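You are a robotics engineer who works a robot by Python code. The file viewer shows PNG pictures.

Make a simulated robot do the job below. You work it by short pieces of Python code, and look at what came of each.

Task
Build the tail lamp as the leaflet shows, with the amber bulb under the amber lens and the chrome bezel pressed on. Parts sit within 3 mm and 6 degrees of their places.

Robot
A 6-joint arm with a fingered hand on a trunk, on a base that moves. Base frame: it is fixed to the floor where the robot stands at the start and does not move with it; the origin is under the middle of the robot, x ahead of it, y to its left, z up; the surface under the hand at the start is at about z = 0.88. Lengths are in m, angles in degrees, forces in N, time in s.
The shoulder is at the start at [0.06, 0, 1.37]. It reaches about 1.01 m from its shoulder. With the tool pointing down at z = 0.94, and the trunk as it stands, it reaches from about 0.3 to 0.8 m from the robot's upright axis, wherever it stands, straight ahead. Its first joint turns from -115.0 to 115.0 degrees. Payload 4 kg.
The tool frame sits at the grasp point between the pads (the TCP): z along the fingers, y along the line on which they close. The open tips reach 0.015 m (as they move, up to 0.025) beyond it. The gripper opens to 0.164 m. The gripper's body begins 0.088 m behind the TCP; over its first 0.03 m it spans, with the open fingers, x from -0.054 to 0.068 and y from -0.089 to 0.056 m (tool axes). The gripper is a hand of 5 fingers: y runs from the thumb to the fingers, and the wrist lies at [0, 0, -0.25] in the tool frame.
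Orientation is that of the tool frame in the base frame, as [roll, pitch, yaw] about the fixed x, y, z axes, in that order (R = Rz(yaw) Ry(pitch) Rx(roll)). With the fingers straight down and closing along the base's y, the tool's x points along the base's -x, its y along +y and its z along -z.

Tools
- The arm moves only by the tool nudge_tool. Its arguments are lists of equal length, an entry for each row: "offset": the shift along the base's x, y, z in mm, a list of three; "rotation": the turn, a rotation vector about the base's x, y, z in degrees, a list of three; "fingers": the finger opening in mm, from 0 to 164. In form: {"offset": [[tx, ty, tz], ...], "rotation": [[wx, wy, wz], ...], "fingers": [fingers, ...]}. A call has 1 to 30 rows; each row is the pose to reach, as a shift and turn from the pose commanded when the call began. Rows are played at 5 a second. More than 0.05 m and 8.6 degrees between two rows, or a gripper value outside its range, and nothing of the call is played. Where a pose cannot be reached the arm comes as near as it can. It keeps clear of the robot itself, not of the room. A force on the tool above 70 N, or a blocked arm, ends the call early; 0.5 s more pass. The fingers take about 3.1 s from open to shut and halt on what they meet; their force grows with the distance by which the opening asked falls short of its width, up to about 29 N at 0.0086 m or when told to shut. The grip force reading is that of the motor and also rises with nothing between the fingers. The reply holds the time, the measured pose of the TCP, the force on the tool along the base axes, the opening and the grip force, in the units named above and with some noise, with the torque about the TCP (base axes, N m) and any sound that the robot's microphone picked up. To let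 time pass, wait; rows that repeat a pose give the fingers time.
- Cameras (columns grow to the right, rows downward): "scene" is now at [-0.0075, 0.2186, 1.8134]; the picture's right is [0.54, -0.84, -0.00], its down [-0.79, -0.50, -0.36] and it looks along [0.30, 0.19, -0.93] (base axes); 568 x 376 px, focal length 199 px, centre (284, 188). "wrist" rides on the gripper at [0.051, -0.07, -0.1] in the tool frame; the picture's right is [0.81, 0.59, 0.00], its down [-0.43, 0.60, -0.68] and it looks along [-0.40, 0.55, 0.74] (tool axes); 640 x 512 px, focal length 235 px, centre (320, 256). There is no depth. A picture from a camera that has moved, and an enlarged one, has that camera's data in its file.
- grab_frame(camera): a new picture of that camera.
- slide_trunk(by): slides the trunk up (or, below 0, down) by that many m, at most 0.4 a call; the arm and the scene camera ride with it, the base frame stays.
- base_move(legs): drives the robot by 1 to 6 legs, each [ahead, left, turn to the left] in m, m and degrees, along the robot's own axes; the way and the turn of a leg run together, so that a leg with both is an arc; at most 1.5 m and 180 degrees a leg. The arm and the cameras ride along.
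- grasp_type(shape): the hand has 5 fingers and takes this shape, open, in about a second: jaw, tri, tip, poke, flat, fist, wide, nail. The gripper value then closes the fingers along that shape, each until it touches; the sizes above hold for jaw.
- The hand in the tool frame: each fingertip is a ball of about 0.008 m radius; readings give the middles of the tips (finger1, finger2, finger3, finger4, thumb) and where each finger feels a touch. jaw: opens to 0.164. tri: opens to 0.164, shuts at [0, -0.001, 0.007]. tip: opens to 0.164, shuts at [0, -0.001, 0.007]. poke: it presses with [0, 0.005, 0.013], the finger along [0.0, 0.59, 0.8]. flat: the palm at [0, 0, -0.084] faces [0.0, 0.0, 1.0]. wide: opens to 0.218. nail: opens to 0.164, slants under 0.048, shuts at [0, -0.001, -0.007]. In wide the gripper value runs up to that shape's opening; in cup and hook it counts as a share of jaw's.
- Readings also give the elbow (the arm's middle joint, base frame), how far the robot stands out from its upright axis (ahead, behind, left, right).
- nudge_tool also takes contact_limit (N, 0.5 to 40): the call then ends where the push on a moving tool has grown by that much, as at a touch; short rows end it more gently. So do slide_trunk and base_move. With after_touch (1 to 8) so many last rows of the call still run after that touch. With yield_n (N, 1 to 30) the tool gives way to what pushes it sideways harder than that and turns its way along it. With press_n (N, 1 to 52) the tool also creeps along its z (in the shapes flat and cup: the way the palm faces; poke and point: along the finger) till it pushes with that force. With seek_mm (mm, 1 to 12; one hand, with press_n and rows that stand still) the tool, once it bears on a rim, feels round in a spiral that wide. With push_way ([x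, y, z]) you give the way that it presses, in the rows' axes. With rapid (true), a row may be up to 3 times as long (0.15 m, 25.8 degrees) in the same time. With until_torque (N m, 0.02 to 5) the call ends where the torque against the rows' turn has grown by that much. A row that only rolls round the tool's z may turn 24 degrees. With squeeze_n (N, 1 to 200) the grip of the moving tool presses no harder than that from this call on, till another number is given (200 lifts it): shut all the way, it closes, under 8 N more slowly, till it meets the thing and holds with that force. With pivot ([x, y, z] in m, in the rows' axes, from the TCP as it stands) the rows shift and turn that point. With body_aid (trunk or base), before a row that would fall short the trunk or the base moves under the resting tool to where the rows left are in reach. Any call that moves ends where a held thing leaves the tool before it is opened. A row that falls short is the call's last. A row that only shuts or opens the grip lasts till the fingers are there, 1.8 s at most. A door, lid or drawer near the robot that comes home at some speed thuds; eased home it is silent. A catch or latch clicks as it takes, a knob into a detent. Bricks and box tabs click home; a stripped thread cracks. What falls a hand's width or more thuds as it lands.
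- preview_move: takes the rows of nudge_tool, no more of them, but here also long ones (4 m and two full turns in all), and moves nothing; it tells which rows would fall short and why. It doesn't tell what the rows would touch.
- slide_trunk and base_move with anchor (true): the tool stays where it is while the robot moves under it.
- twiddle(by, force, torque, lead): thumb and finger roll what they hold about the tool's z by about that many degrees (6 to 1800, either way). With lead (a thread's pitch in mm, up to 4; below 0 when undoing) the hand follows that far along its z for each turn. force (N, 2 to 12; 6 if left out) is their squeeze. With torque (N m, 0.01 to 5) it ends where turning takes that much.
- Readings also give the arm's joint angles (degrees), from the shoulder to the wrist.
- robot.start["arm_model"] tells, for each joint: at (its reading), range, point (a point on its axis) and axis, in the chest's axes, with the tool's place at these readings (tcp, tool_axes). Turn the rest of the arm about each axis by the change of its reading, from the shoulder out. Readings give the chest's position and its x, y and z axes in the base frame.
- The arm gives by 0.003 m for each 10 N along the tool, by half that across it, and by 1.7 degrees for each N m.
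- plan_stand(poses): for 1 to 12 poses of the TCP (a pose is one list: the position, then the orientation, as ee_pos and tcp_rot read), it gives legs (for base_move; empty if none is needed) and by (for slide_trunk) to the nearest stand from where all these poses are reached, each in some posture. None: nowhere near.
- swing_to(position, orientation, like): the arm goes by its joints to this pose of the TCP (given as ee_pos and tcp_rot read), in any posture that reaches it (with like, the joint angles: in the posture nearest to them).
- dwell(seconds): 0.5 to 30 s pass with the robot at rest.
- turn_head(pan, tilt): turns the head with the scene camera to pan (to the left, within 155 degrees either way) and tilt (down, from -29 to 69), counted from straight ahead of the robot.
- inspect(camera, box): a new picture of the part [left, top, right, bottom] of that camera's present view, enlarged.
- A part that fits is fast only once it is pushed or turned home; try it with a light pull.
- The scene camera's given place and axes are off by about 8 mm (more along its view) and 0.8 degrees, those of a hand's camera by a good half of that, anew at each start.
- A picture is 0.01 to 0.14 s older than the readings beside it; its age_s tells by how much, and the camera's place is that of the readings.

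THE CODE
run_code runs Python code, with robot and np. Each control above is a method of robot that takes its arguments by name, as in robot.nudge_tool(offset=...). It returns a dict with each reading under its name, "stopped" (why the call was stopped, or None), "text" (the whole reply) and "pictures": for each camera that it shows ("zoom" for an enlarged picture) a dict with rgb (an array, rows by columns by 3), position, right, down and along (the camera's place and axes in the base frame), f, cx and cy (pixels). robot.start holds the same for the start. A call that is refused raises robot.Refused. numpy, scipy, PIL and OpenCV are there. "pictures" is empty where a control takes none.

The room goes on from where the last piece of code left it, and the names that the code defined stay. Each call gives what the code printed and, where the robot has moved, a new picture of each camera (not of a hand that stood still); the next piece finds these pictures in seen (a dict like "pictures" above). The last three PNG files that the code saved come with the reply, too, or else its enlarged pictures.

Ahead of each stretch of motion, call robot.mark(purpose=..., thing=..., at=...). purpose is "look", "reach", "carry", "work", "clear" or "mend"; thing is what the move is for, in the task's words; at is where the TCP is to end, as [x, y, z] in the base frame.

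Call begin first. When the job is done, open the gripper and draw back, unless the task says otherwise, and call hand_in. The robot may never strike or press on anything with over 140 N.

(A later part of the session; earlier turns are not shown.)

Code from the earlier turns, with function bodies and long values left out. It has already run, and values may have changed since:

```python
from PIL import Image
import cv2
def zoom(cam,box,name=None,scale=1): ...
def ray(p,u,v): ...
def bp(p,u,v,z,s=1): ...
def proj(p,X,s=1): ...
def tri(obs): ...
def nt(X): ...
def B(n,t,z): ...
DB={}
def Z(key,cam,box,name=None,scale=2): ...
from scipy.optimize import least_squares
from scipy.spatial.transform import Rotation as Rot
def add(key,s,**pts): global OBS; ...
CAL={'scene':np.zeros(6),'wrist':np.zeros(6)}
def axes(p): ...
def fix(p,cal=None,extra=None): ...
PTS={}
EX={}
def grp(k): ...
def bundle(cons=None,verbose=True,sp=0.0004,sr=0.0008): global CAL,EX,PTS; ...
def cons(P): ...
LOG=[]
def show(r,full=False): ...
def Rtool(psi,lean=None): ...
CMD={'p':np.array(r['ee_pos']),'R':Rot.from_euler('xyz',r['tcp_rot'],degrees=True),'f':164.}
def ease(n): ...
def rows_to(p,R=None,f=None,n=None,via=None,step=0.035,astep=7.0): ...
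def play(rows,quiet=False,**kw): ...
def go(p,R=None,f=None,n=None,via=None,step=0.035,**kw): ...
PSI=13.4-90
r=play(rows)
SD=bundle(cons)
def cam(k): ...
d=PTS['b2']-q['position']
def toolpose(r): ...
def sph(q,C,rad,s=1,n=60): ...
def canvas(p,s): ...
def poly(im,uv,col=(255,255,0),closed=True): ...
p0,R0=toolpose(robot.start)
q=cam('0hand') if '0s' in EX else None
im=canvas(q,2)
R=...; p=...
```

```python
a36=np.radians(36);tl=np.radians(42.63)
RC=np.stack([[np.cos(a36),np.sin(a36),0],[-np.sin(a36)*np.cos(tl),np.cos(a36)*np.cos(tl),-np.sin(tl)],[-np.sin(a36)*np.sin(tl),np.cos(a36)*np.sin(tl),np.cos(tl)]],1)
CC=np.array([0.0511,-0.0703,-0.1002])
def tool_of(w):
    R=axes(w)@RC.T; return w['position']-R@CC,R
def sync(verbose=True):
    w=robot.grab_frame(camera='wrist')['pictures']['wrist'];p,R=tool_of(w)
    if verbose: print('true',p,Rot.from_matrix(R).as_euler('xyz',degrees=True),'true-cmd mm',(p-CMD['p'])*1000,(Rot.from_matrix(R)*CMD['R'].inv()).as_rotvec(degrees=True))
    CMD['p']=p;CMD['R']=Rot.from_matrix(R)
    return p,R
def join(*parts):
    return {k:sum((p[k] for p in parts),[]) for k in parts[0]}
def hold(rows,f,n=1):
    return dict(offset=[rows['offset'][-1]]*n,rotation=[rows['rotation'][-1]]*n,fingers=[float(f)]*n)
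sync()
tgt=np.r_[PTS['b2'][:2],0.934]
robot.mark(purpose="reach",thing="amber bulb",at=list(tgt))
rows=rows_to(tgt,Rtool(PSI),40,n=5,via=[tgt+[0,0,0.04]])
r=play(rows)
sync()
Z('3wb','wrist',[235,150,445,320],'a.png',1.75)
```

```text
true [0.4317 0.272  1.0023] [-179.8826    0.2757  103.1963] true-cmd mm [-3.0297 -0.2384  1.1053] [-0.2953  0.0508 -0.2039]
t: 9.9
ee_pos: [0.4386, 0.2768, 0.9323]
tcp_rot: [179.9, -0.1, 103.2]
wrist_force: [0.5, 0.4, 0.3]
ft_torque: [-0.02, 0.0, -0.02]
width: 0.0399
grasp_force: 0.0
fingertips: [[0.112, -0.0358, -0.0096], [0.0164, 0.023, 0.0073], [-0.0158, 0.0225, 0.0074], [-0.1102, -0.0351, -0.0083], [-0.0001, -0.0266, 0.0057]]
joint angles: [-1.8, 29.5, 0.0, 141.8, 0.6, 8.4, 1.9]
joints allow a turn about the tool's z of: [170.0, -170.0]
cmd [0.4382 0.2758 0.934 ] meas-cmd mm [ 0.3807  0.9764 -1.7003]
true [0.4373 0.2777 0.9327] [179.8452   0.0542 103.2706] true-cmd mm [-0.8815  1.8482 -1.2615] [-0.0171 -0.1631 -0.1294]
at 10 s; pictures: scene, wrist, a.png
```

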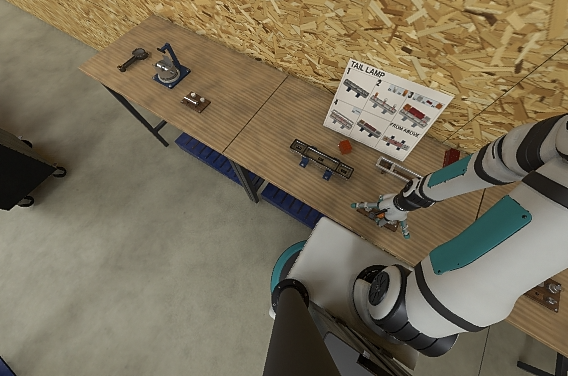

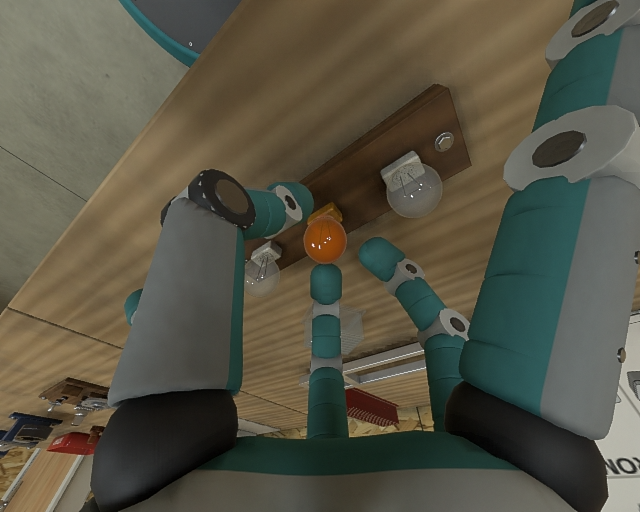

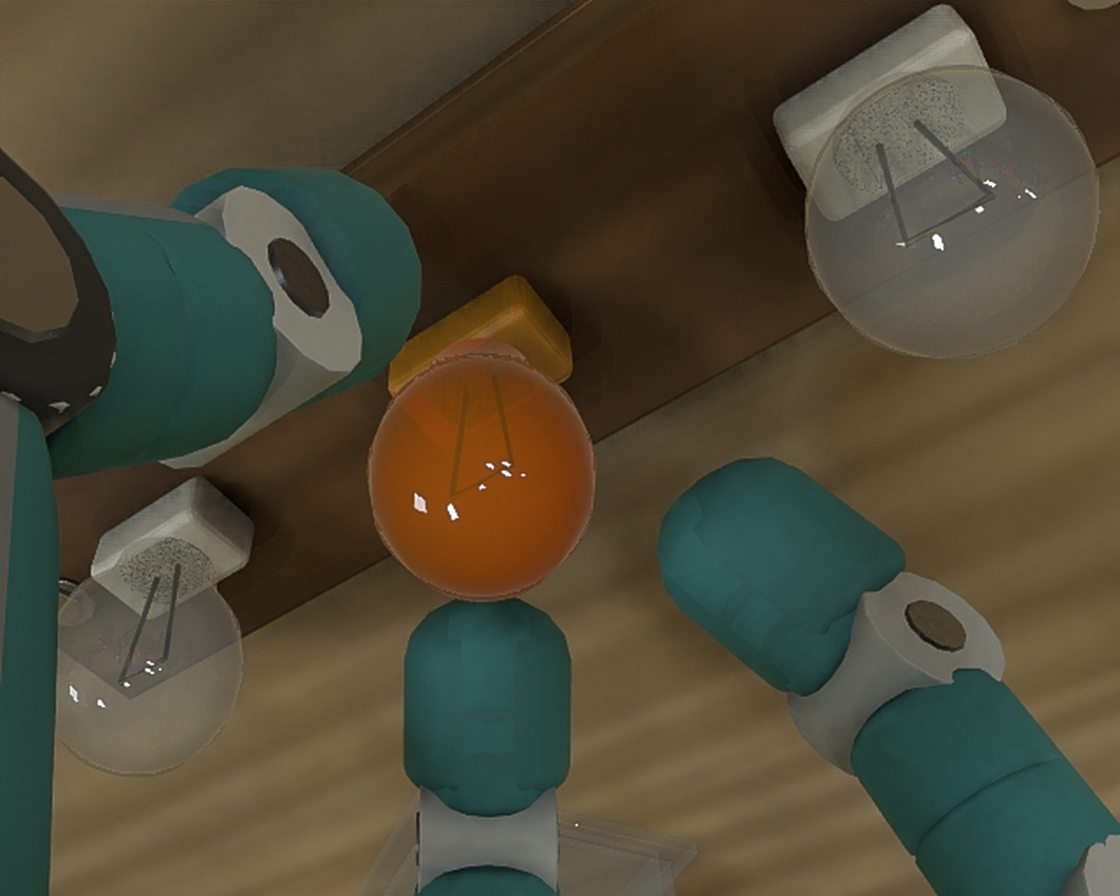

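```python
add('3wb',1.75,b2=(481.5,476),b1=(952,212))
Z('3wa','wrist',[330,70,500,230],'b.png',1.75)
SD=bundle(cons,verbose=False);print(CAL)
q=cam('3wb');p,R=tool_of(DB['3wb']);im=canvas(q,1.75)
print('b2',PTS['b2'],'in tool',(PTS['b2']-p)@R*1000)
for t in r['fingertips']:
    C=p+R@np.array(t); poly(im,sph(q,C,0.008,1.75)); poly(im,sph(q,C,0.0005,1.75))
for n in ('b1','b2','b3'): poly(im,sph(q,PTS[n],0.0122,1.75),(0,255,255))
Image.fromarray(im).save('a.png')
```

```text
{'scene': array([-0.0087, -0.0103,  0.0171,  0.0035, -0.0068,  0.0123]), 'wrist': array([-0.0031,  0.002 ,  0.0037, -0.0018, -0.0025, -0.0037])}
b2 [0.4382 0.2764 0.9287] in tool [-1.4683  0.5044  4.0898]
at 10 s; pictures: b.png, a.png
```

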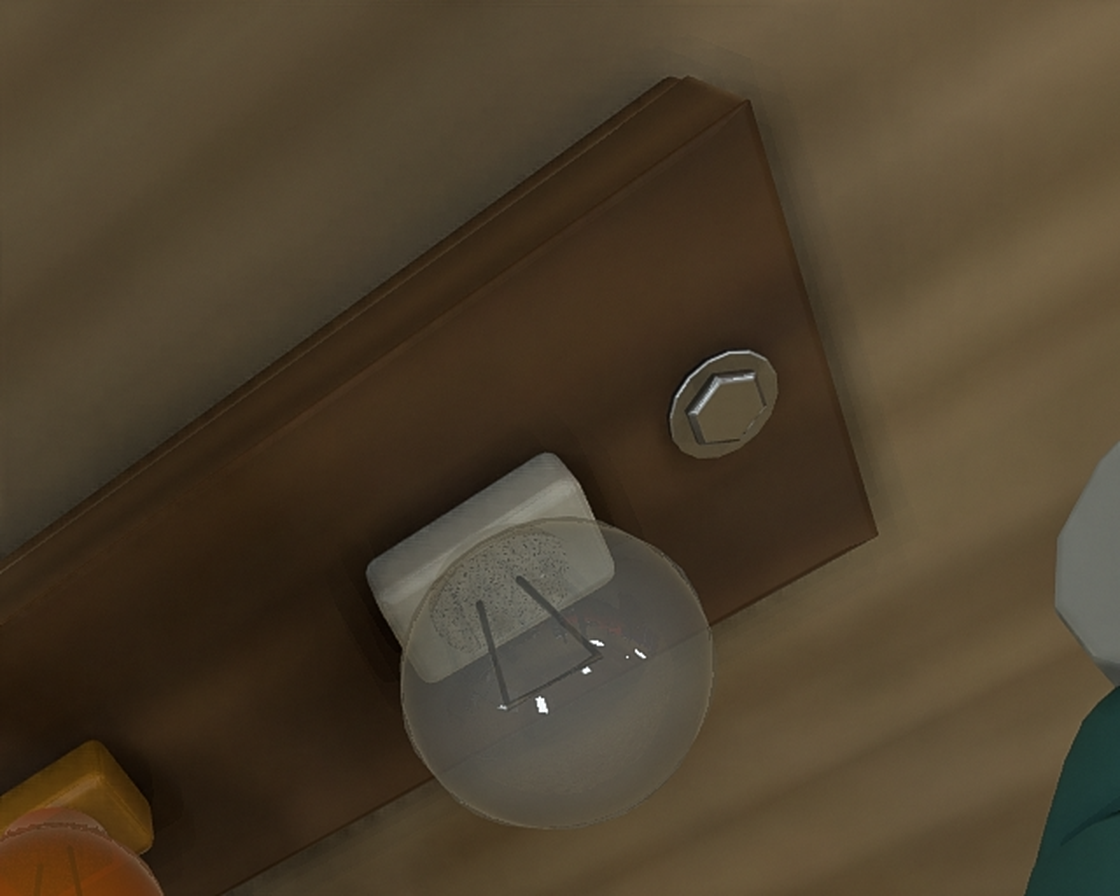

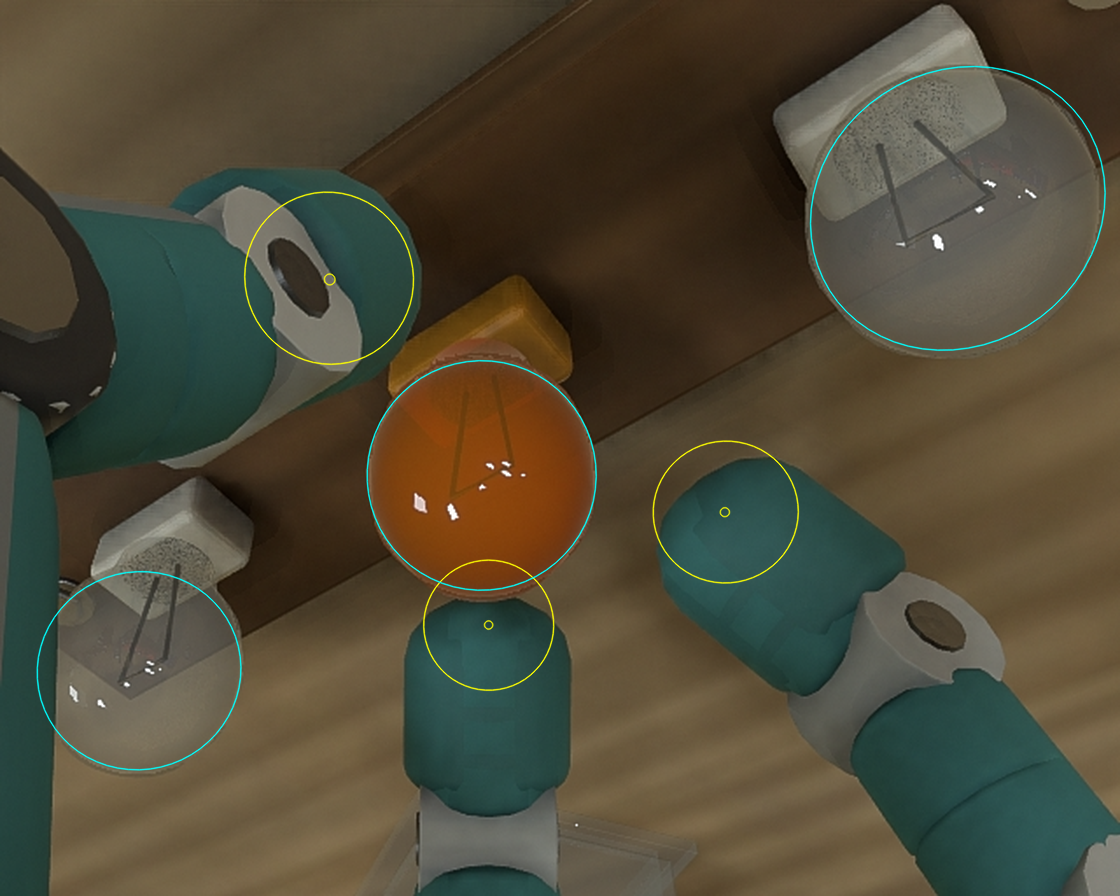

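```python
add('3wa',1.75,hsL=(726,407),hNL=(751,100),hFL=(878,535))
tgt=np.r_[PTS['b2'][:2],CMD['p'][2]+0.0005]
rows=rows_to(tgt,None,32,n=1)
rows=join(rows,hold(rows,0,3))
r=play(rows,squeeze_n=12)
sync()
Z('4wb','wrist',[265,170,385,290],'a.png',1.75)
```

```text
t: 12.2
ee_pos: [0.4389, 0.2757, 0.9324]
tcp_rot: [179.9, -0.1, 103.2]
wrist_force: [-1.3, 0.0, -0.9]
mean force: [-0.13, -0.19, -0.15]
ft_torque: [0.02, 0.01, -0.02]
width: 0.0195
grasp_force: 8.1
fingertips: [[0.0974, -0.0319, 0.0014], [0.0104, 0.0136, 0.0075], [-0.01, 0.0151, 0.0076], [-0.1004, -0.0324, -0.0011], [0.0005, -0.018, 0.0058]]
touch: [-, [0.0051, 0.0102, 0.0079], [-0.007, 0.0102, 0.0082], -, [-0.0007, -0.011, 0.0062]]
joint angles: [-1.7, 29.5, 0.0, 141.7, 0.5, 8.6, 1.9]
joints allow a turn about the tool's z of: [170.0, -170.0]
cmd [0.4382 0.2764 0.9332] meas-cmd mm [ 0.7223 -0.6569 -0.8387]
true [0.4387 0.2766 0.9325] [179.9626   0.0147 103.3016] true-cmd mm [ 0.5627  0.2785 -0.7797] [0.0115 0.1234 0.0309]
at 12 s; pictures: scene, wrist, a.png
```

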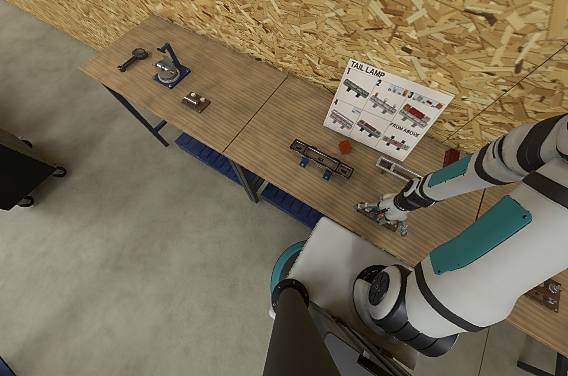

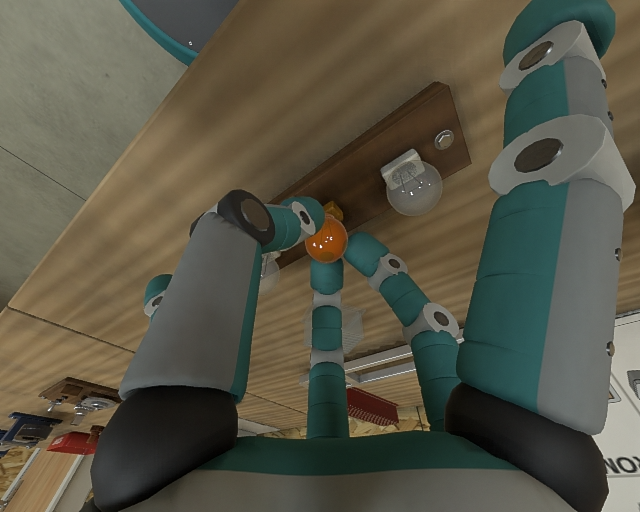

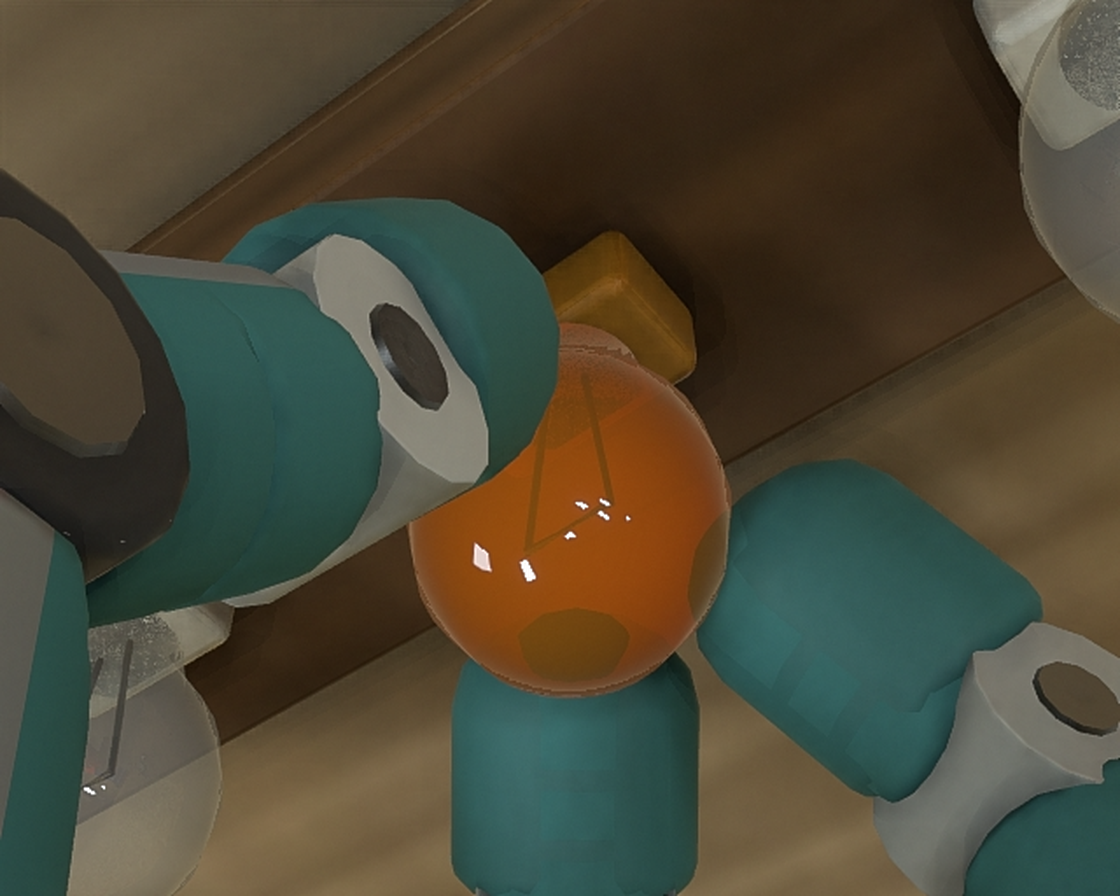

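```python
cons0=cons
def cons(P): return cons0(P)+[(P['b2'][2]-0.9247)/0.0007]
SD=bundle(cons,verbose=False);print(CAL,PTS['sL'],PTS['AfN'])
from scipy.interpolate import PchipInterpolator
def smooth_path(pts,rad=0.03):
    # polyline with rounded corners
    pts=[np.array(p,float) for p in pts];out=[pts[0]]
    for a,b,c in zip(pts,pts[1:],pts[2:]):
        l1=np.linalg.norm(b-a);l2=np.linalg.norm(c-b)
        r1=min(rad,l1*(0.6 if a is pts[0] else 0.5));r2=min(rad*3,l2*(0.6 if c is pts[-1] else 0.5))
        if c is pts[-1] and a is not pts[0]: r1=min(rad*3,l1*0.5);r2=min(rad,l2*0.8)
        s=b+(a-b)/l1*r1;e=b+(c-b)/l2*r2
        for u in np.linspace(0,1,40): out.append((1-u)**2*s+2*u*(1-u)*b+u*u*e)
    out.append(pts[-1]);return np.array(out)
def rows_path(way,R=None,f=None,v0=0.003,v1=0.005,vmax=0.045,acc=0.007,rad=0.03,rspan=(0.1,0.9),fspan=(0,0.9),amax=8.0):
    cur=smooth_path([CMD['p']]+list(way),rad)
    L=np.r_[0,np.cumsum(np.linalg.norm(np.diff(cur,axis=0),axis=1))]
    R=CMD['R'] if R is None else R;f=CMD['f'] if f is None else f
    rv=(R*CMD['R'].inv()).as_rotvec(degrees=True)
    def frac(s,span): 
        u=np.clip((s/L[-1]-span[0])/(span[1]-span[0]),0,1);return u
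    for n in range(2,31):
        k=np.arange(n);st=np.minimum(np.minimum(v0+acc*k,v1+acc*k[::-1]),vmax)
        if st.sum()>=L[-1]:
            s=np.cumsum(st)*L[-1]/st.sum();a=np.r_[0,frac(s,rspan)]*np.linalg.norm(rv)
            if np.diff(a).max()<=amax: break
    else: raise Exception('too long')
    P=np.stack([np.interp(s,L,cur[:,i]) for i in range(3)],1)
    k=(np.arange(n)+1)/n
    return dict(offset=((P-CMD['p'])*1000).round(3).tolist(),rotation=(frac(s,rspan)[:,None]*rv).round(4).tolist(),fingers=(CMD['f']+(f-CMD['f'])*np.clip((k-fspan[0])/(fspan[1]-fspan[0]),0,1)).round(2).tolist())
sL=PTS['sL']
pre=np.r_[sL[:2],0.980]
rows=rows_path([np.r_[CMD['p'][:2],1.01],np.r_[sL[:2],1.01],pre],Rtool(PSI),0)
print(np.array(rows['offset']).round(0).tolist(),robot.preview_move(**rows)['text'])
robot.mark(purpose="carry",thing="amber bulb",at=[sL[0],sL[1],0.951])
r=play(rows)
sync()
Z('5wb','wrist',[265,150,405,290],'a.png',1.75)
Z('5wh','wrist',[215,130,455,370],'b.png',1.75)
Z('5s','scene',[275,118,365,186],'c.png',2)
```

```text
{'scene': array([-0.0088, -0.009 ,  0.0205,  0.0034, -0.0067,  0.0123]), 'wrist': array([-0.0031, -0.0004,  0.0064, -0.0017, -0.0026, -0.0039])} [0.4314 0.7319 0.9163] [0.5685 0.5724 0.8811]
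[[0.0, 0.0, 3.0], [0.0, 0.0, 12.0], [0.0, 0.0, 28.0], [-0.0, 0.0, 50.0], [-0.0, 20.0, 69.0], [-1.0, 54.0, 76.0], [-2.0, 96.0, 78.0], [-2.0, 137.0, 78.0], [-3.0, 179.0, 78.0], [-4.0, 220.0, 78.0], [-4.0, 262.0, 78.0], [-5.0, 304.0, 78.0], [-6.0, 345.0, 78.0], [-6.0, 382.0, 77.0], [-7.0, 413.0, 75.0], [-7.0, 436.0, 71.0], [-7.0, 452.0, 62.0], [-7.0, 455.0, 52.0], [-7.0, 455.0, 48.0]] every row is in reach
fingertips at the last pose, as now bent (base frame): [[0.379, 0.818, 0.981], [0.444, 0.743, 0.974], [0.45, 0.724, 0.974], [0.425, 0.625, 0.98], [0.415, 0.726, 0.975]]
t: 17.1
ee_pos: [0.4328, 0.731, 0.9807]
tcp_rot: [-179.9, -0.4, 103.8]
wrist_force: [0.1, -0.1, -1.2]
ft_torque: [0.0, -0.02, 0.02]
width: 0.0194
grasp_force: 12.5
fingertips: [[0.0879, -0.0296, 0.0047], [0.0091, 0.0142, 0.0062], [-0.0108, 0.0139, 0.008], [-0.0887, -0.0286, 0.0056], [-0.0006, -0.0173, 0.0063]]
touch: [-, [0.0053, 0.0104, 0.007], [-0.0075, 0.0106, 0.0071], -, [-0.0008, -0.0118, 0.0072]]
joint angles: [-47.4, 49.4, 0.0, 85.4, 0.6, 44.8, 47.2]
joints allow a turn about the tool's z of: [120.0, -220.0]
cmd [0.4314 0.7319 0.98  ] meas-cmd mm [ 1.4106 -0.8613  0.7   ]
true [0.4327 0.73   0.981 ] [-179.9708   -0.3937  103.6913] true-cmd mm [ 1.2949 -1.8117  1.0154] [0.3759 0.1206 0.2914]
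at 17 s; pictures: scene, wrist, a.png, b.png, c.png
```

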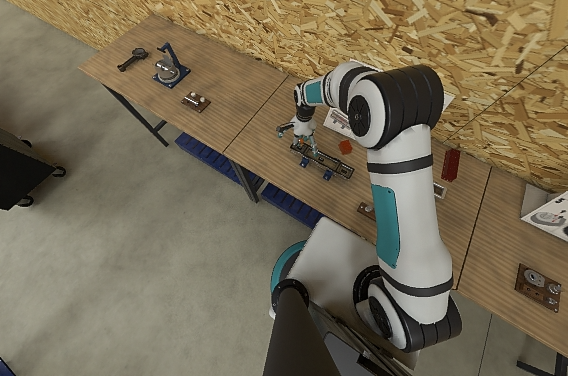

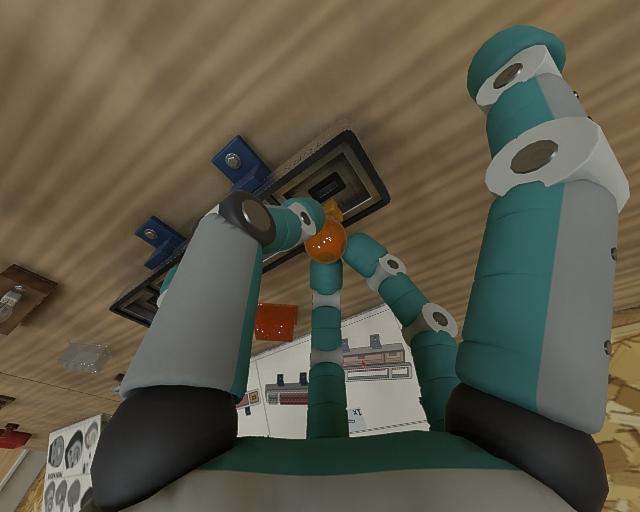

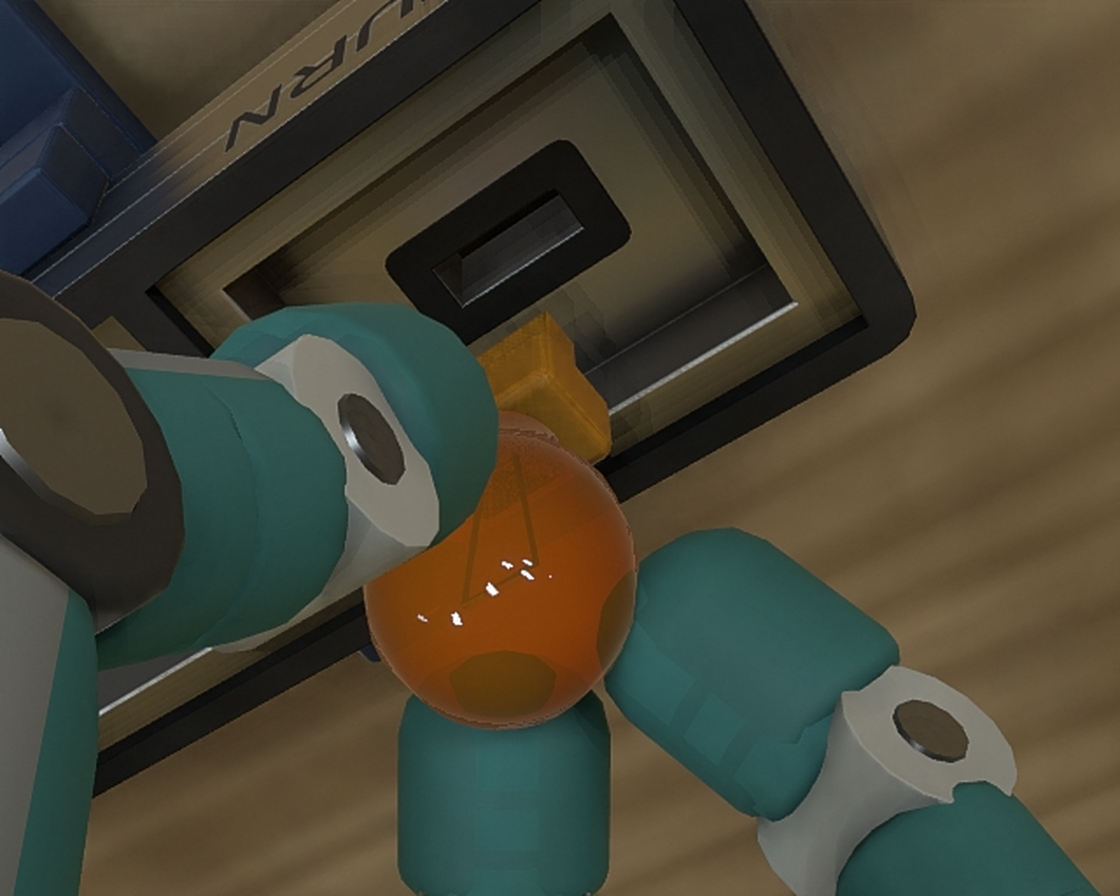

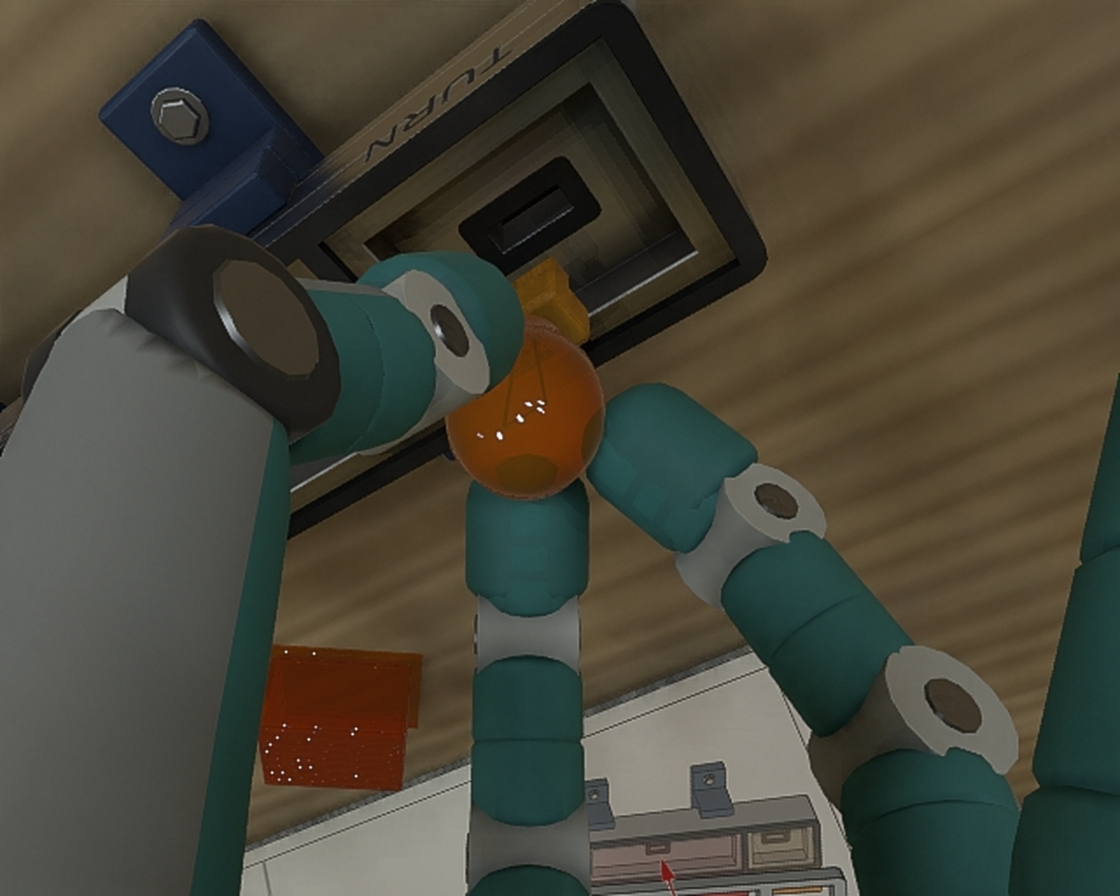

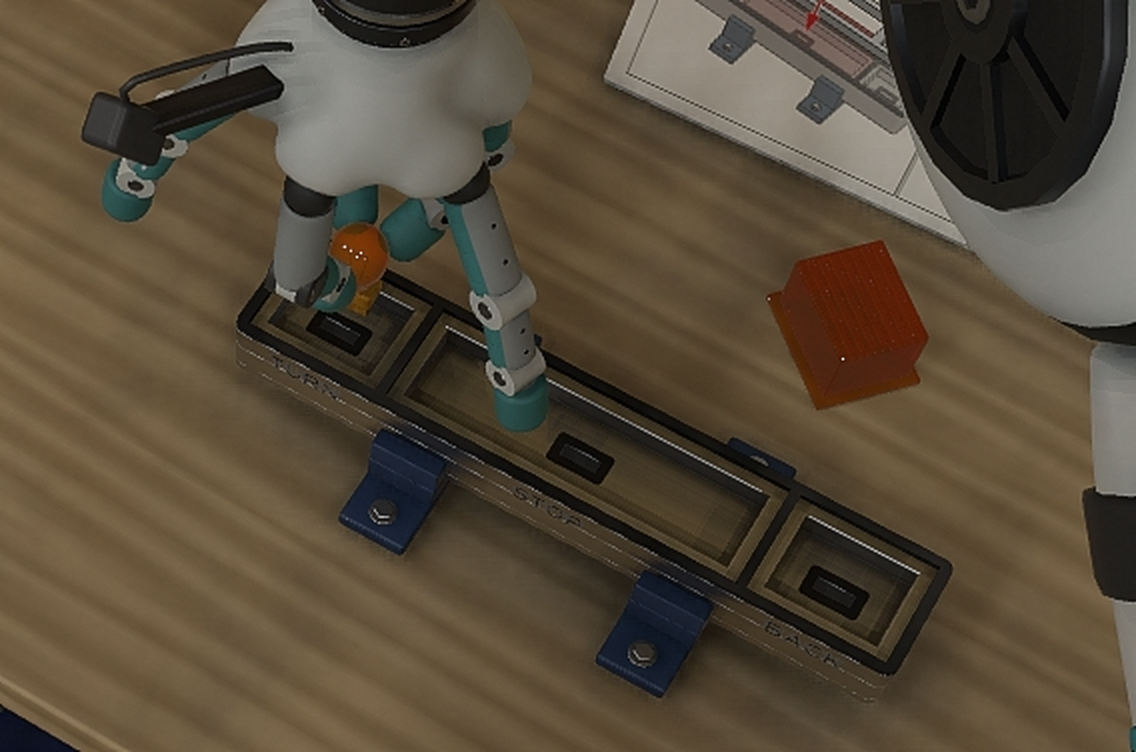

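```python
def raw(key,u,v,s):
    p=DB[key];return np.array([(u/s-p['cx'])/p['f'],(v/s-p['cy'])/p['f']])*234.7+[320,256]
print(raw('4wb',622,280,1.75),raw('5wb',546,377,1.75))
print(raw('4wb',694,372,1.75),raw('5wb',610,450,1.75))
print(raw('4wb',570,698,1.75),raw('5wb',500,730,1.75))
print(raw('4wb',731,520,1.75),raw('5wb',636,580,1.75))
add('5wb',1.75,sL=(509.5,247.5),cLfl=(797,303),cLnl=(611,14),cLnr=(222,289),gLfl=(865,318),gLnr=(146,291))
add('5wh',1.75,boltNL=(179,117),gLnl=(605,35),AfL=(423,654),AtF=(402,791),AtR=(265,785))
add('5s',2,sL=(338,333),sM=(580,458),sR=(834,592),boltNL=(383,513),boltNR=(641,654),AfL=(767,298),AfN=(818,409),AfR=(920,380),AtF=(882,240),cRfl=(808,516),cRfr=(920,573),cMfr=(768,495),cMfl=(446,326))
Z('5wr','wrist',[90,200,210,340],'a.png',1.75)
add('5wr',1.75)
SD=bundle(cons)
for n in ('sL','sM','sR','cLfl','boltNL','AfN'): print(n,PTS[n],nt(PTS[n])*1000,np.round(SD[n]*1000,1))
print({g:np.round(np.r_[e[:3]*1000,np.degrees(e[3:])],2) for g,e in EX.items()})
q=cam('5wb');zs=PTS['sL'][2]
c=[nt(bp(q,u,v,zs,1.75))*1000 for u,v in ((558,189),(584,228),(463,305),(430,268))];print(np.array(c),np.mean(c,0))
Z('5s2','scene',[292,134,316,152],'b.png',2)
Z('5wp','wrist',[305,175,365,235],'c.png',1.5)
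```

```text
[333.2956 207.5085] [332.8232 208.8983]
[342.9383 219.8297] [342.8224 220.3036]
[326.3314 263.4899] [325.6363 264.0501]
[347.8936 239.6509] [346.8846 240.6145]
scene [-8.7369 -9.4299 18.9367] [ 0.1707 -0.4181  0.6975] sd [1.2856 1.6383 1.4369] [0.0976 0.0752 0.0713]
wrist [-3.2941 -0.366   6.1181] [-0.0898 -0.1353 -0.2294] sd [0.6044 0.6457 0.7525] [0.0741 0.0714 0.0715]
0bez rms 0.59 []
0bulbs rms 0.65 []
0h rms 0.57 []
0w rms 0.87 [('zLfl', [-0.7, 2.3])]
0wbulb rms 0.75 []
1b rms 0.80 []
1h rms 0.58 []
1wb rms 1.04 []
1wh rms 0.52 []
1wz rms 0.50 []
1z rms 0.47 []
2s rms 0.70 []
2wb rms 0.26 []
2wz rms 0.64 []
3wa rms 0.48 []
3wb rms 0.50 []
5s rms 0.56 []
5wb rms 0.12 []
5wh rms 0.47 []
sL [0.4308 0.7325 0.9162] [598.3885 603.4031 916.231 ] [0.7 0.6 0.9]
sM [0.4582 0.6199 0.9162] [597.1585 487.5276 916.2295] [0.7 0.6 0.9]
sR [0.4853 0.5075 0.9162] [595.6108 371.8599 916.2323] [0.5 0.5 0.9]
cLfl [0.4436 0.7611 0.9273] [617.8715 627.9373 927.3477] [0.7 0.6 0.9]
boltNL [0.3936 0.6678 0.8895] [546.3305 549.9413 889.5407] [0.6 0.6 1. ]
AfN [0.5685 0.573  0.881 ] [692.4559 414.8647 880.9899] [0.6 0.6 0.9]
{'0s': array([-0.07, -0.07,  0.03,  0.  ,  0.04,  0.03]), '0w': array([ 0.15, -0.23,  0.15, -0.01, -0.02, -0.04]), '1s': array([-0.1 ,  0.1 , -0.07, -0.01, -0.01, -0.01]), '1w': array([-0.16,  0.16, -0.3 ,  0.  ,  0.  ,  0.01]), '2s': array([ 0.05,  0.07,  0.02,  0.01, -0.01,  0.  ]), '2w': array([-0.49,  0.66, -0.08,  0.02,  0.  ,  0.05]), '3w': array([ 0.52, -0.45,  0.22, -0.01, -0.01, -0.  ]), '5s': array([ 0.11, -0.02,  0.01,  0.  , -0.01, -0.02]), '5w': array([ 0.01, -0.13, -0.03,  0.  ,  0.  , -0.01])}
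[[595.8903 611.8123 916.231 ]
 [601.4872 611.5876 916.231 ]
 [601.0563 594.7809 916.231 ]
 [594.9749 594.5299 916.231 ]] [598.3522 603.1777 916.231 ]
at 17 s; pictures: a.png, b.png, c.png
```

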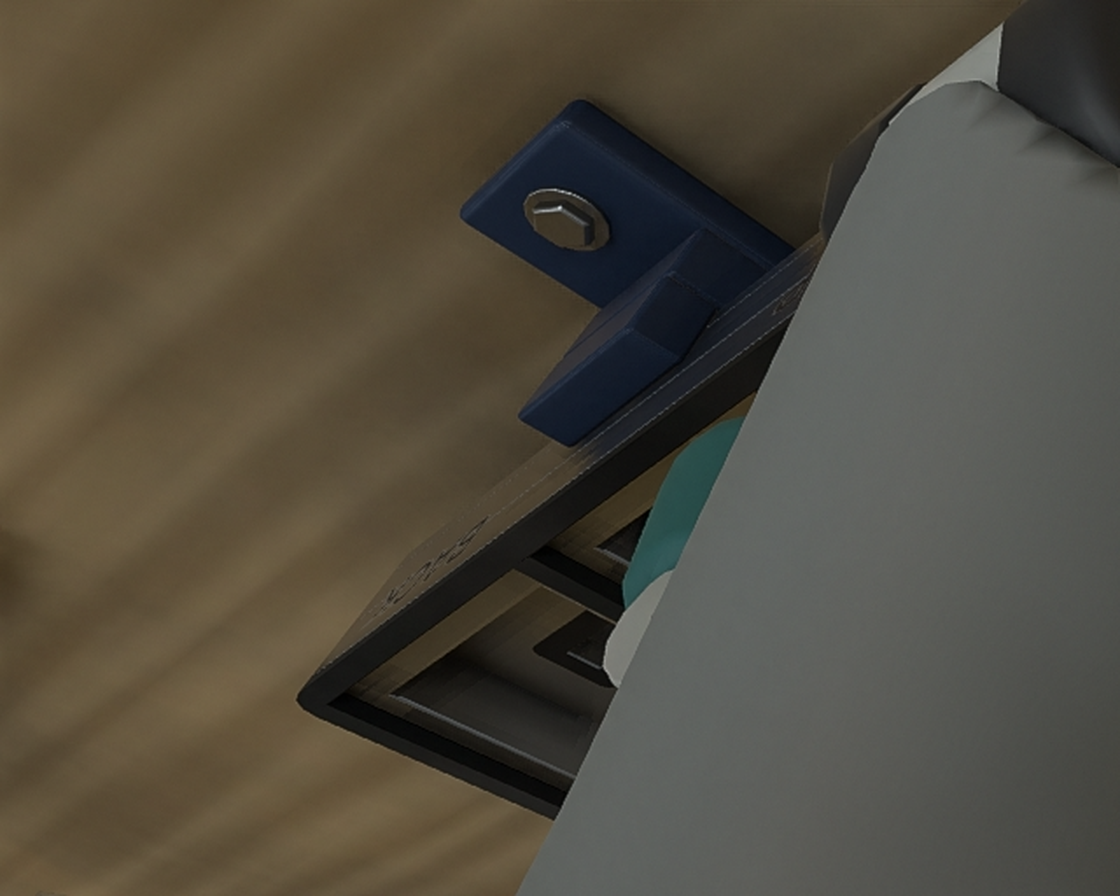

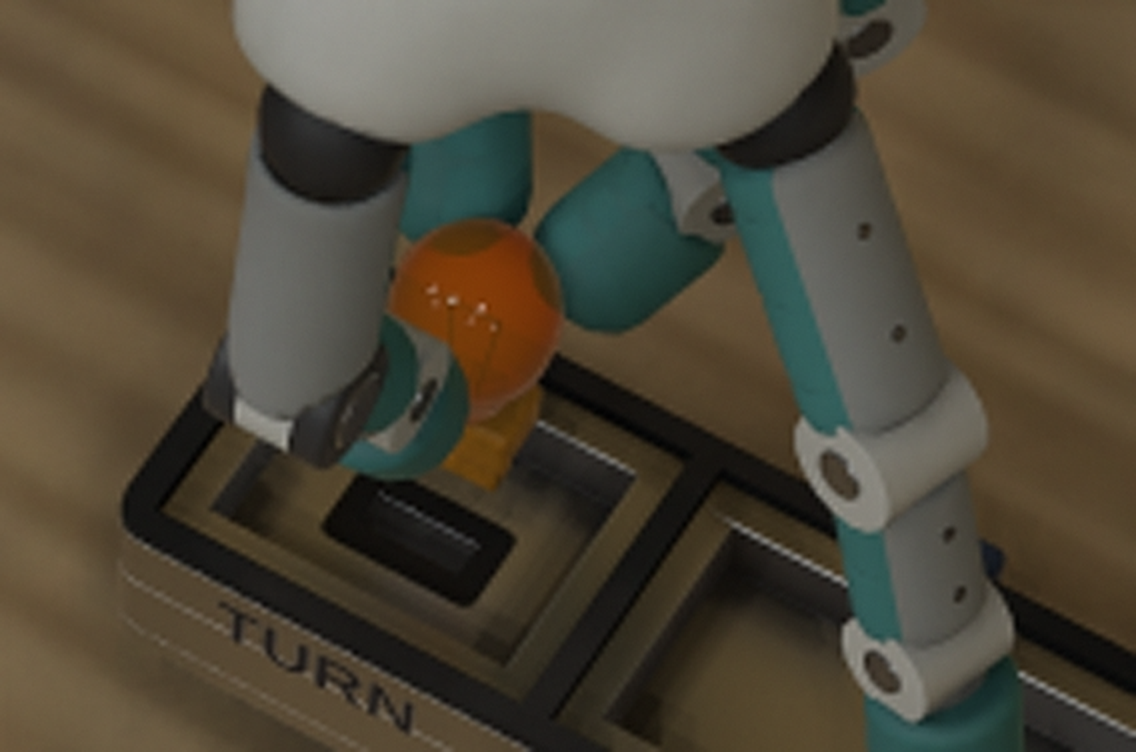

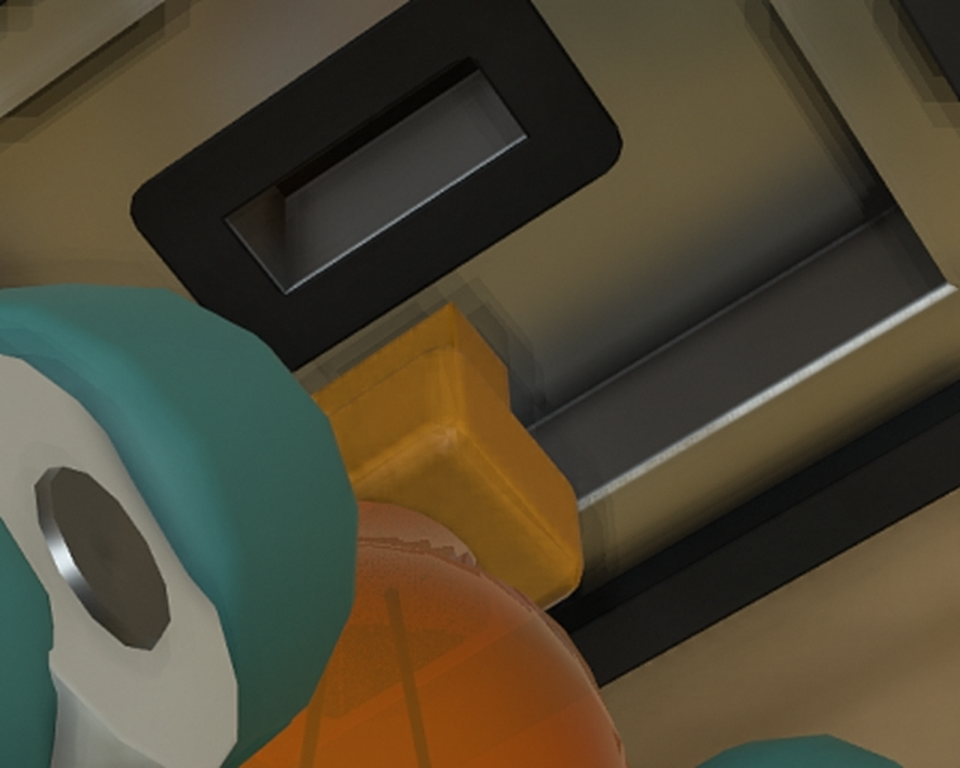

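```python
ang=np.degrees(np.arctan2(*(PTS['sL']-PTS['sR'])[[1,0]]))-90;print('housing normal',ang)
def uv_axes(a): a=np.radians(a);return np.array([np.cos(a),np.sin(a),0]),np.array([-np.sin(a),np.cos(a),0])
HN,HT=uv_axes(ang);UP=np.array([0,0,1.])
qw=cam('5wp');qs=cam('5s2')
def f(x,L=0.016):
    c=x[:3];w=x[3]
    return np.r_[(proj(qw,c+HT*L/2-HN*w/2,1.5)-[453,304])/2,(proj(qw,c+HT*L/2+HN*w/2,1.5)-[508,369])/2,(proj(qs,c-HT*L/2-HN*w/2,2)-[494,490])/4]
p,R=tool_of(DB['5wp'])
for L in (0.015,0.016,0.0165):
    s=least_squares(f,np.r_[p-[0,0,0.045],0.005],args=(L,));c=s.x[:3]
    print(L,s.x,s.fun.round(1),'tool',(c-p)@R*1000,'vs slot',np.array([(c-PTS['sL'])@HN,(c-PTS['sL'])@HT,c[2]-PTS['sL'][2]])*1000)
c=[bp(qw,u,v,PTS['sL'][2],1.5) for u,v in ((473,57),(527,137),(286,294),(223,217))]
print([np.round([(x-PTS['sL'])@HN*1000,(x-PTS['sL'])@HT*1000],2).tolist() for x in c])
p4,R4=tool_of(DB['4wb']);print('holder slot in tool at grasp',(np.r_[PTS['b2'][:2],0.887]-p4)@R4*1000)
print('holder normal',np.degrees(np.arctan2(*(PTS['hFL']-PTS['hFR'])[[1,0]]))-90,PTS['hFL'])
```

```text
housing normal 13.612697101320904
0.015 [0.4341 0.7299 0.9354 0.0049] [ 1.  -0.5 -0.9  0.7 -0.8  1. ] tool [-0.7997  1.3416 45.6379] vs slot [ 2.564  -3.3157 19.1414]
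0.016 [0.4332 0.7297 0.9372 0.0048] [ 1.  -0.5 -0.9  0.7 -0.6  0.7] tool [-0.7898  0.4254 43.8083] vs slot [ 1.6488 -3.3197 20.9715]
0.0165 [0.4327 0.7296 0.9381 0.0048] [ 1.  -0.6 -0.9  0.7 -0.5  0.6] tool [-0.7849 -0.0326 42.8935] vs slot [ 1.1912 -3.3217 21.8865]
[[-2.74, 8.26], [3.02, 8.13], [2.98, -8.75], [-3.15, -8.82]]
holder slot in tool at grasp [-0.1964 -0.6745 45.4586]
holder normal 13.575411165811232 [0.4396 0.3635 0.8985]
at 17 s; pictures: none, as the robot has not moved
```

```python
SL=PTS['sL']-0.0002*HT
PL=np.array([-0.0007,0.0002,0.0438])
Rg=Rtool(13.35-90)
tgt=SL+[0,0,0.003]-Rg.apply(PL)
r=play(rows_to(tgt,Rg,0,n=3))
p,R=sync()
c=p+R@PL;print('plug vs slot',np.array([(c-SL)@HN,(c-SL)@HT,c[2]-SL[2]])*1000)
Z('6wp','wrist',[305,175,365,235],'a.png',1.5)
Z('6s','scene',[292,134,316,152],'b.png',2)
```

```text
t: 18.1
ee_pos: [0.4303, 0.7335, 0.9617]
tcp_rot: [179.8, 0.1, 103.2]
wrist_force: [0.3, -0.5, -0.5]
ft_torque: [0.03, -0.01, 0.03]
width: 0.0194
grasp_force: 11.4
fingertips: [[0.0879, -0.0296, 0.0047], [0.0091, 0.0142, 0.0062], [-0.0108, 0.0139, 0.008], [-0.0887, -0.0286, 0.0056], [-0.0006, -0.0173, 0.0063]]
touch: [-, [0.0045, 0.0102, 0.0065], [-0.0066, 0.0113, 0.0074], -, [-0.0004, -0.0121, 0.0071]]
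joint angles: [-47.9, 51.8, 0.0, 84.2, -0.1, 43.9, 48.8]
joints allow a turn about the tool's z of: [120.0, -220.0]
cmd [0.4305 0.7329 0.963 ] meas-cmd mm [-0.1983  0.5514 -1.3314]
true [0.4307 0.7336 0.9614] [179.9396   0.1069 103.2636] true-cmd mm [ 0.196   0.686  -1.6617] [-0.0901 -0.0834 -0.0863]
plug vs slot [0.3961 0.538  1.3403]
at 18 s; pictures: scene, wrist, a.png, b.png
```

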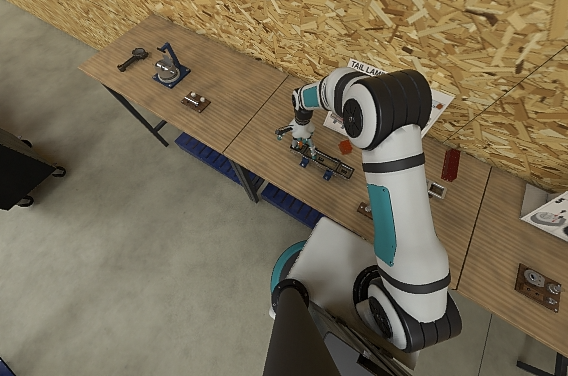

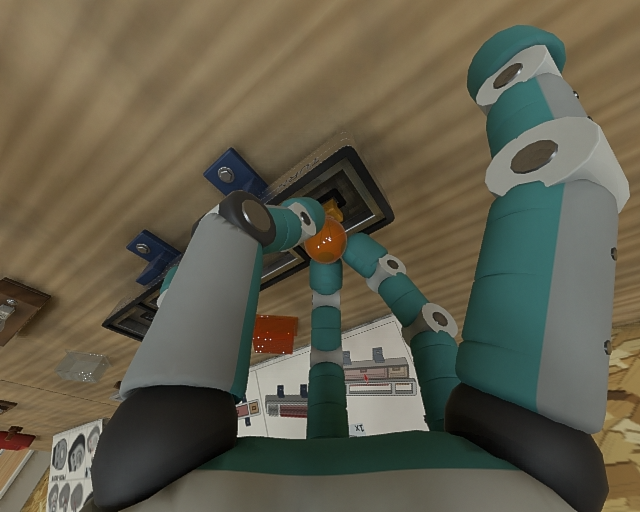

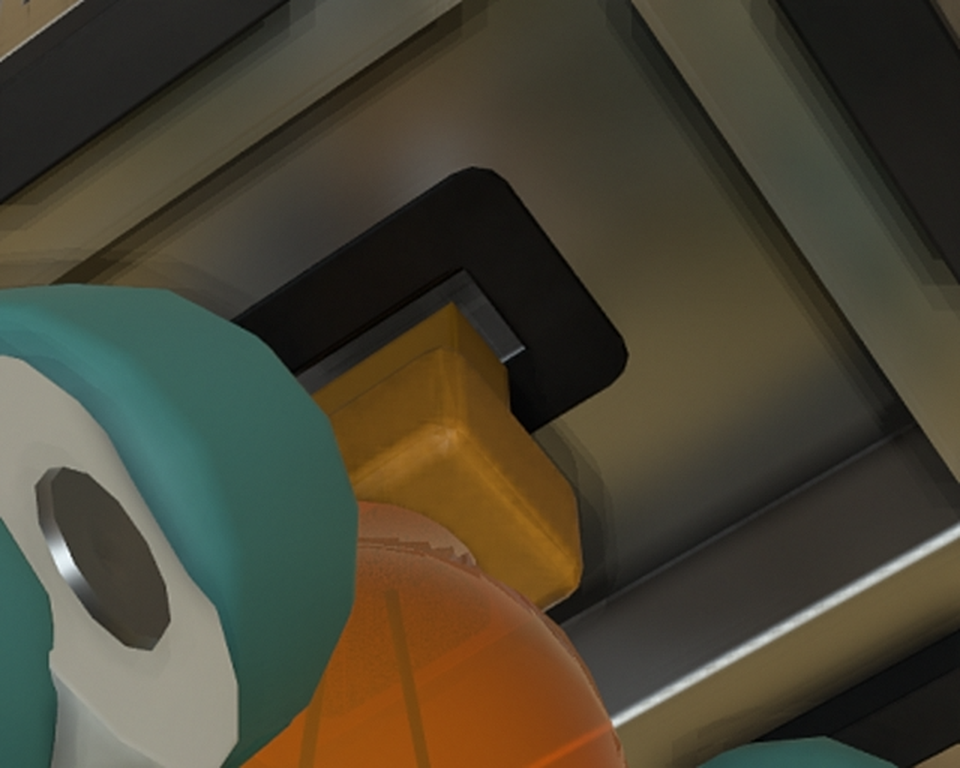

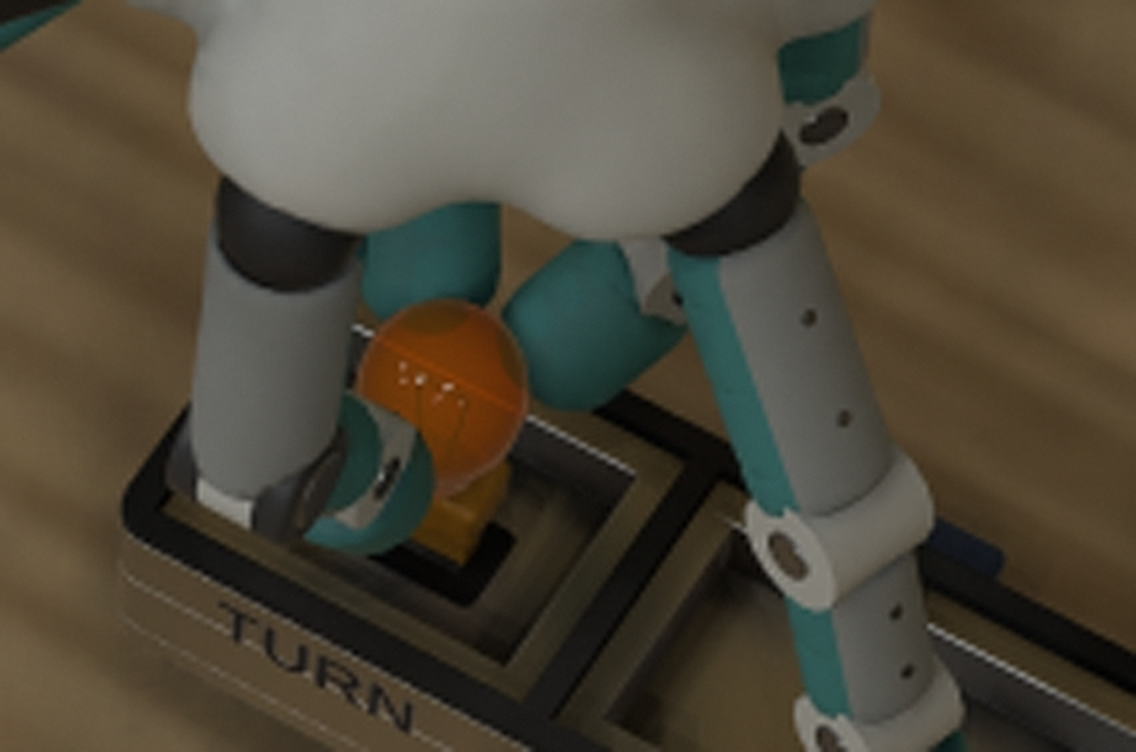

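```python
def rows_line(d,n,f=None):
    d=np.array(d,float);return dict(offset=[(d*1000*(i+1)/n).round(3).tolist() for i in range(n)],rotation=[[0,0,0]]*n,fingers=[float(CMD['f'] if f is None else f)]*n)
robot.mark(purpose="work",thing="amber bulb",at=[0.4304,0.7335,0.950])
d=-0.0004*HN
rows=dict(offset=[((d+[0,0,-z])*1000).tolist() for z in (0.001,0.003,0.0055,0.008,0.0105,0.013)],rotation=[[0,0,0]]*6,fingers=[0]*6)
r=play(rows,contact_limit=6)
p,R=sync()
c=p+R@PL;print('plug vs slot',np.array([(c-SL)@HN,(c-SL)@HT,c[2]-SL[2]])*1000)
Z('7wp','wrist',[295,180,375,270],'a.png',1.5)
Z('7s','scene',[292,134,316,152],'b.png',2)
```

```text
t: 19.7
ee_pos: [0.4278, 0.7334, 0.9502]
tcp_rot: [179.8, 0.0, 103.2]
wrist_force: [-1.2, -0.7, 4.9]
ft_torque: [-0.04, 0.01, -0.05]
width: 0.0189
grasp_force: 11.6
fingertips: [[0.0879, -0.0296, 0.0047], [0.0091, 0.0142, 0.0062], [-0.0108, 0.0145, 0.007], [-0.0887, -0.0286, 0.0056], [0.001, -0.0165, 0.0073]]
touch: [-, [0.0064, 0.0094, 0.0072], [-0.0072, 0.0108, 0.0073], -, [-0.0011, -0.0121, 0.0067]]
joint angles: [-48.0, 53.0, 0.0, 83.8, -0.1, 43.0, 48.8]
joints allow a turn about the tool's z of: [120.0, -220.0]
heard: snap
cmd [0.4303 0.7335 0.9484] meas-cmd mm [-2.5056 -0.1405  1.8303]
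true [0.4293 0.7342 0.9507] [179.9263  -0.016  103.2535] true-cmd mm [-1.0439  0.6943  2.3065] [ 0.1227  0.0153 -0.0101]
plug vs slot [-0.8444  1.5524 -9.3547]
at 20 s; pictures: scene, wrist, a.png, b.png
```

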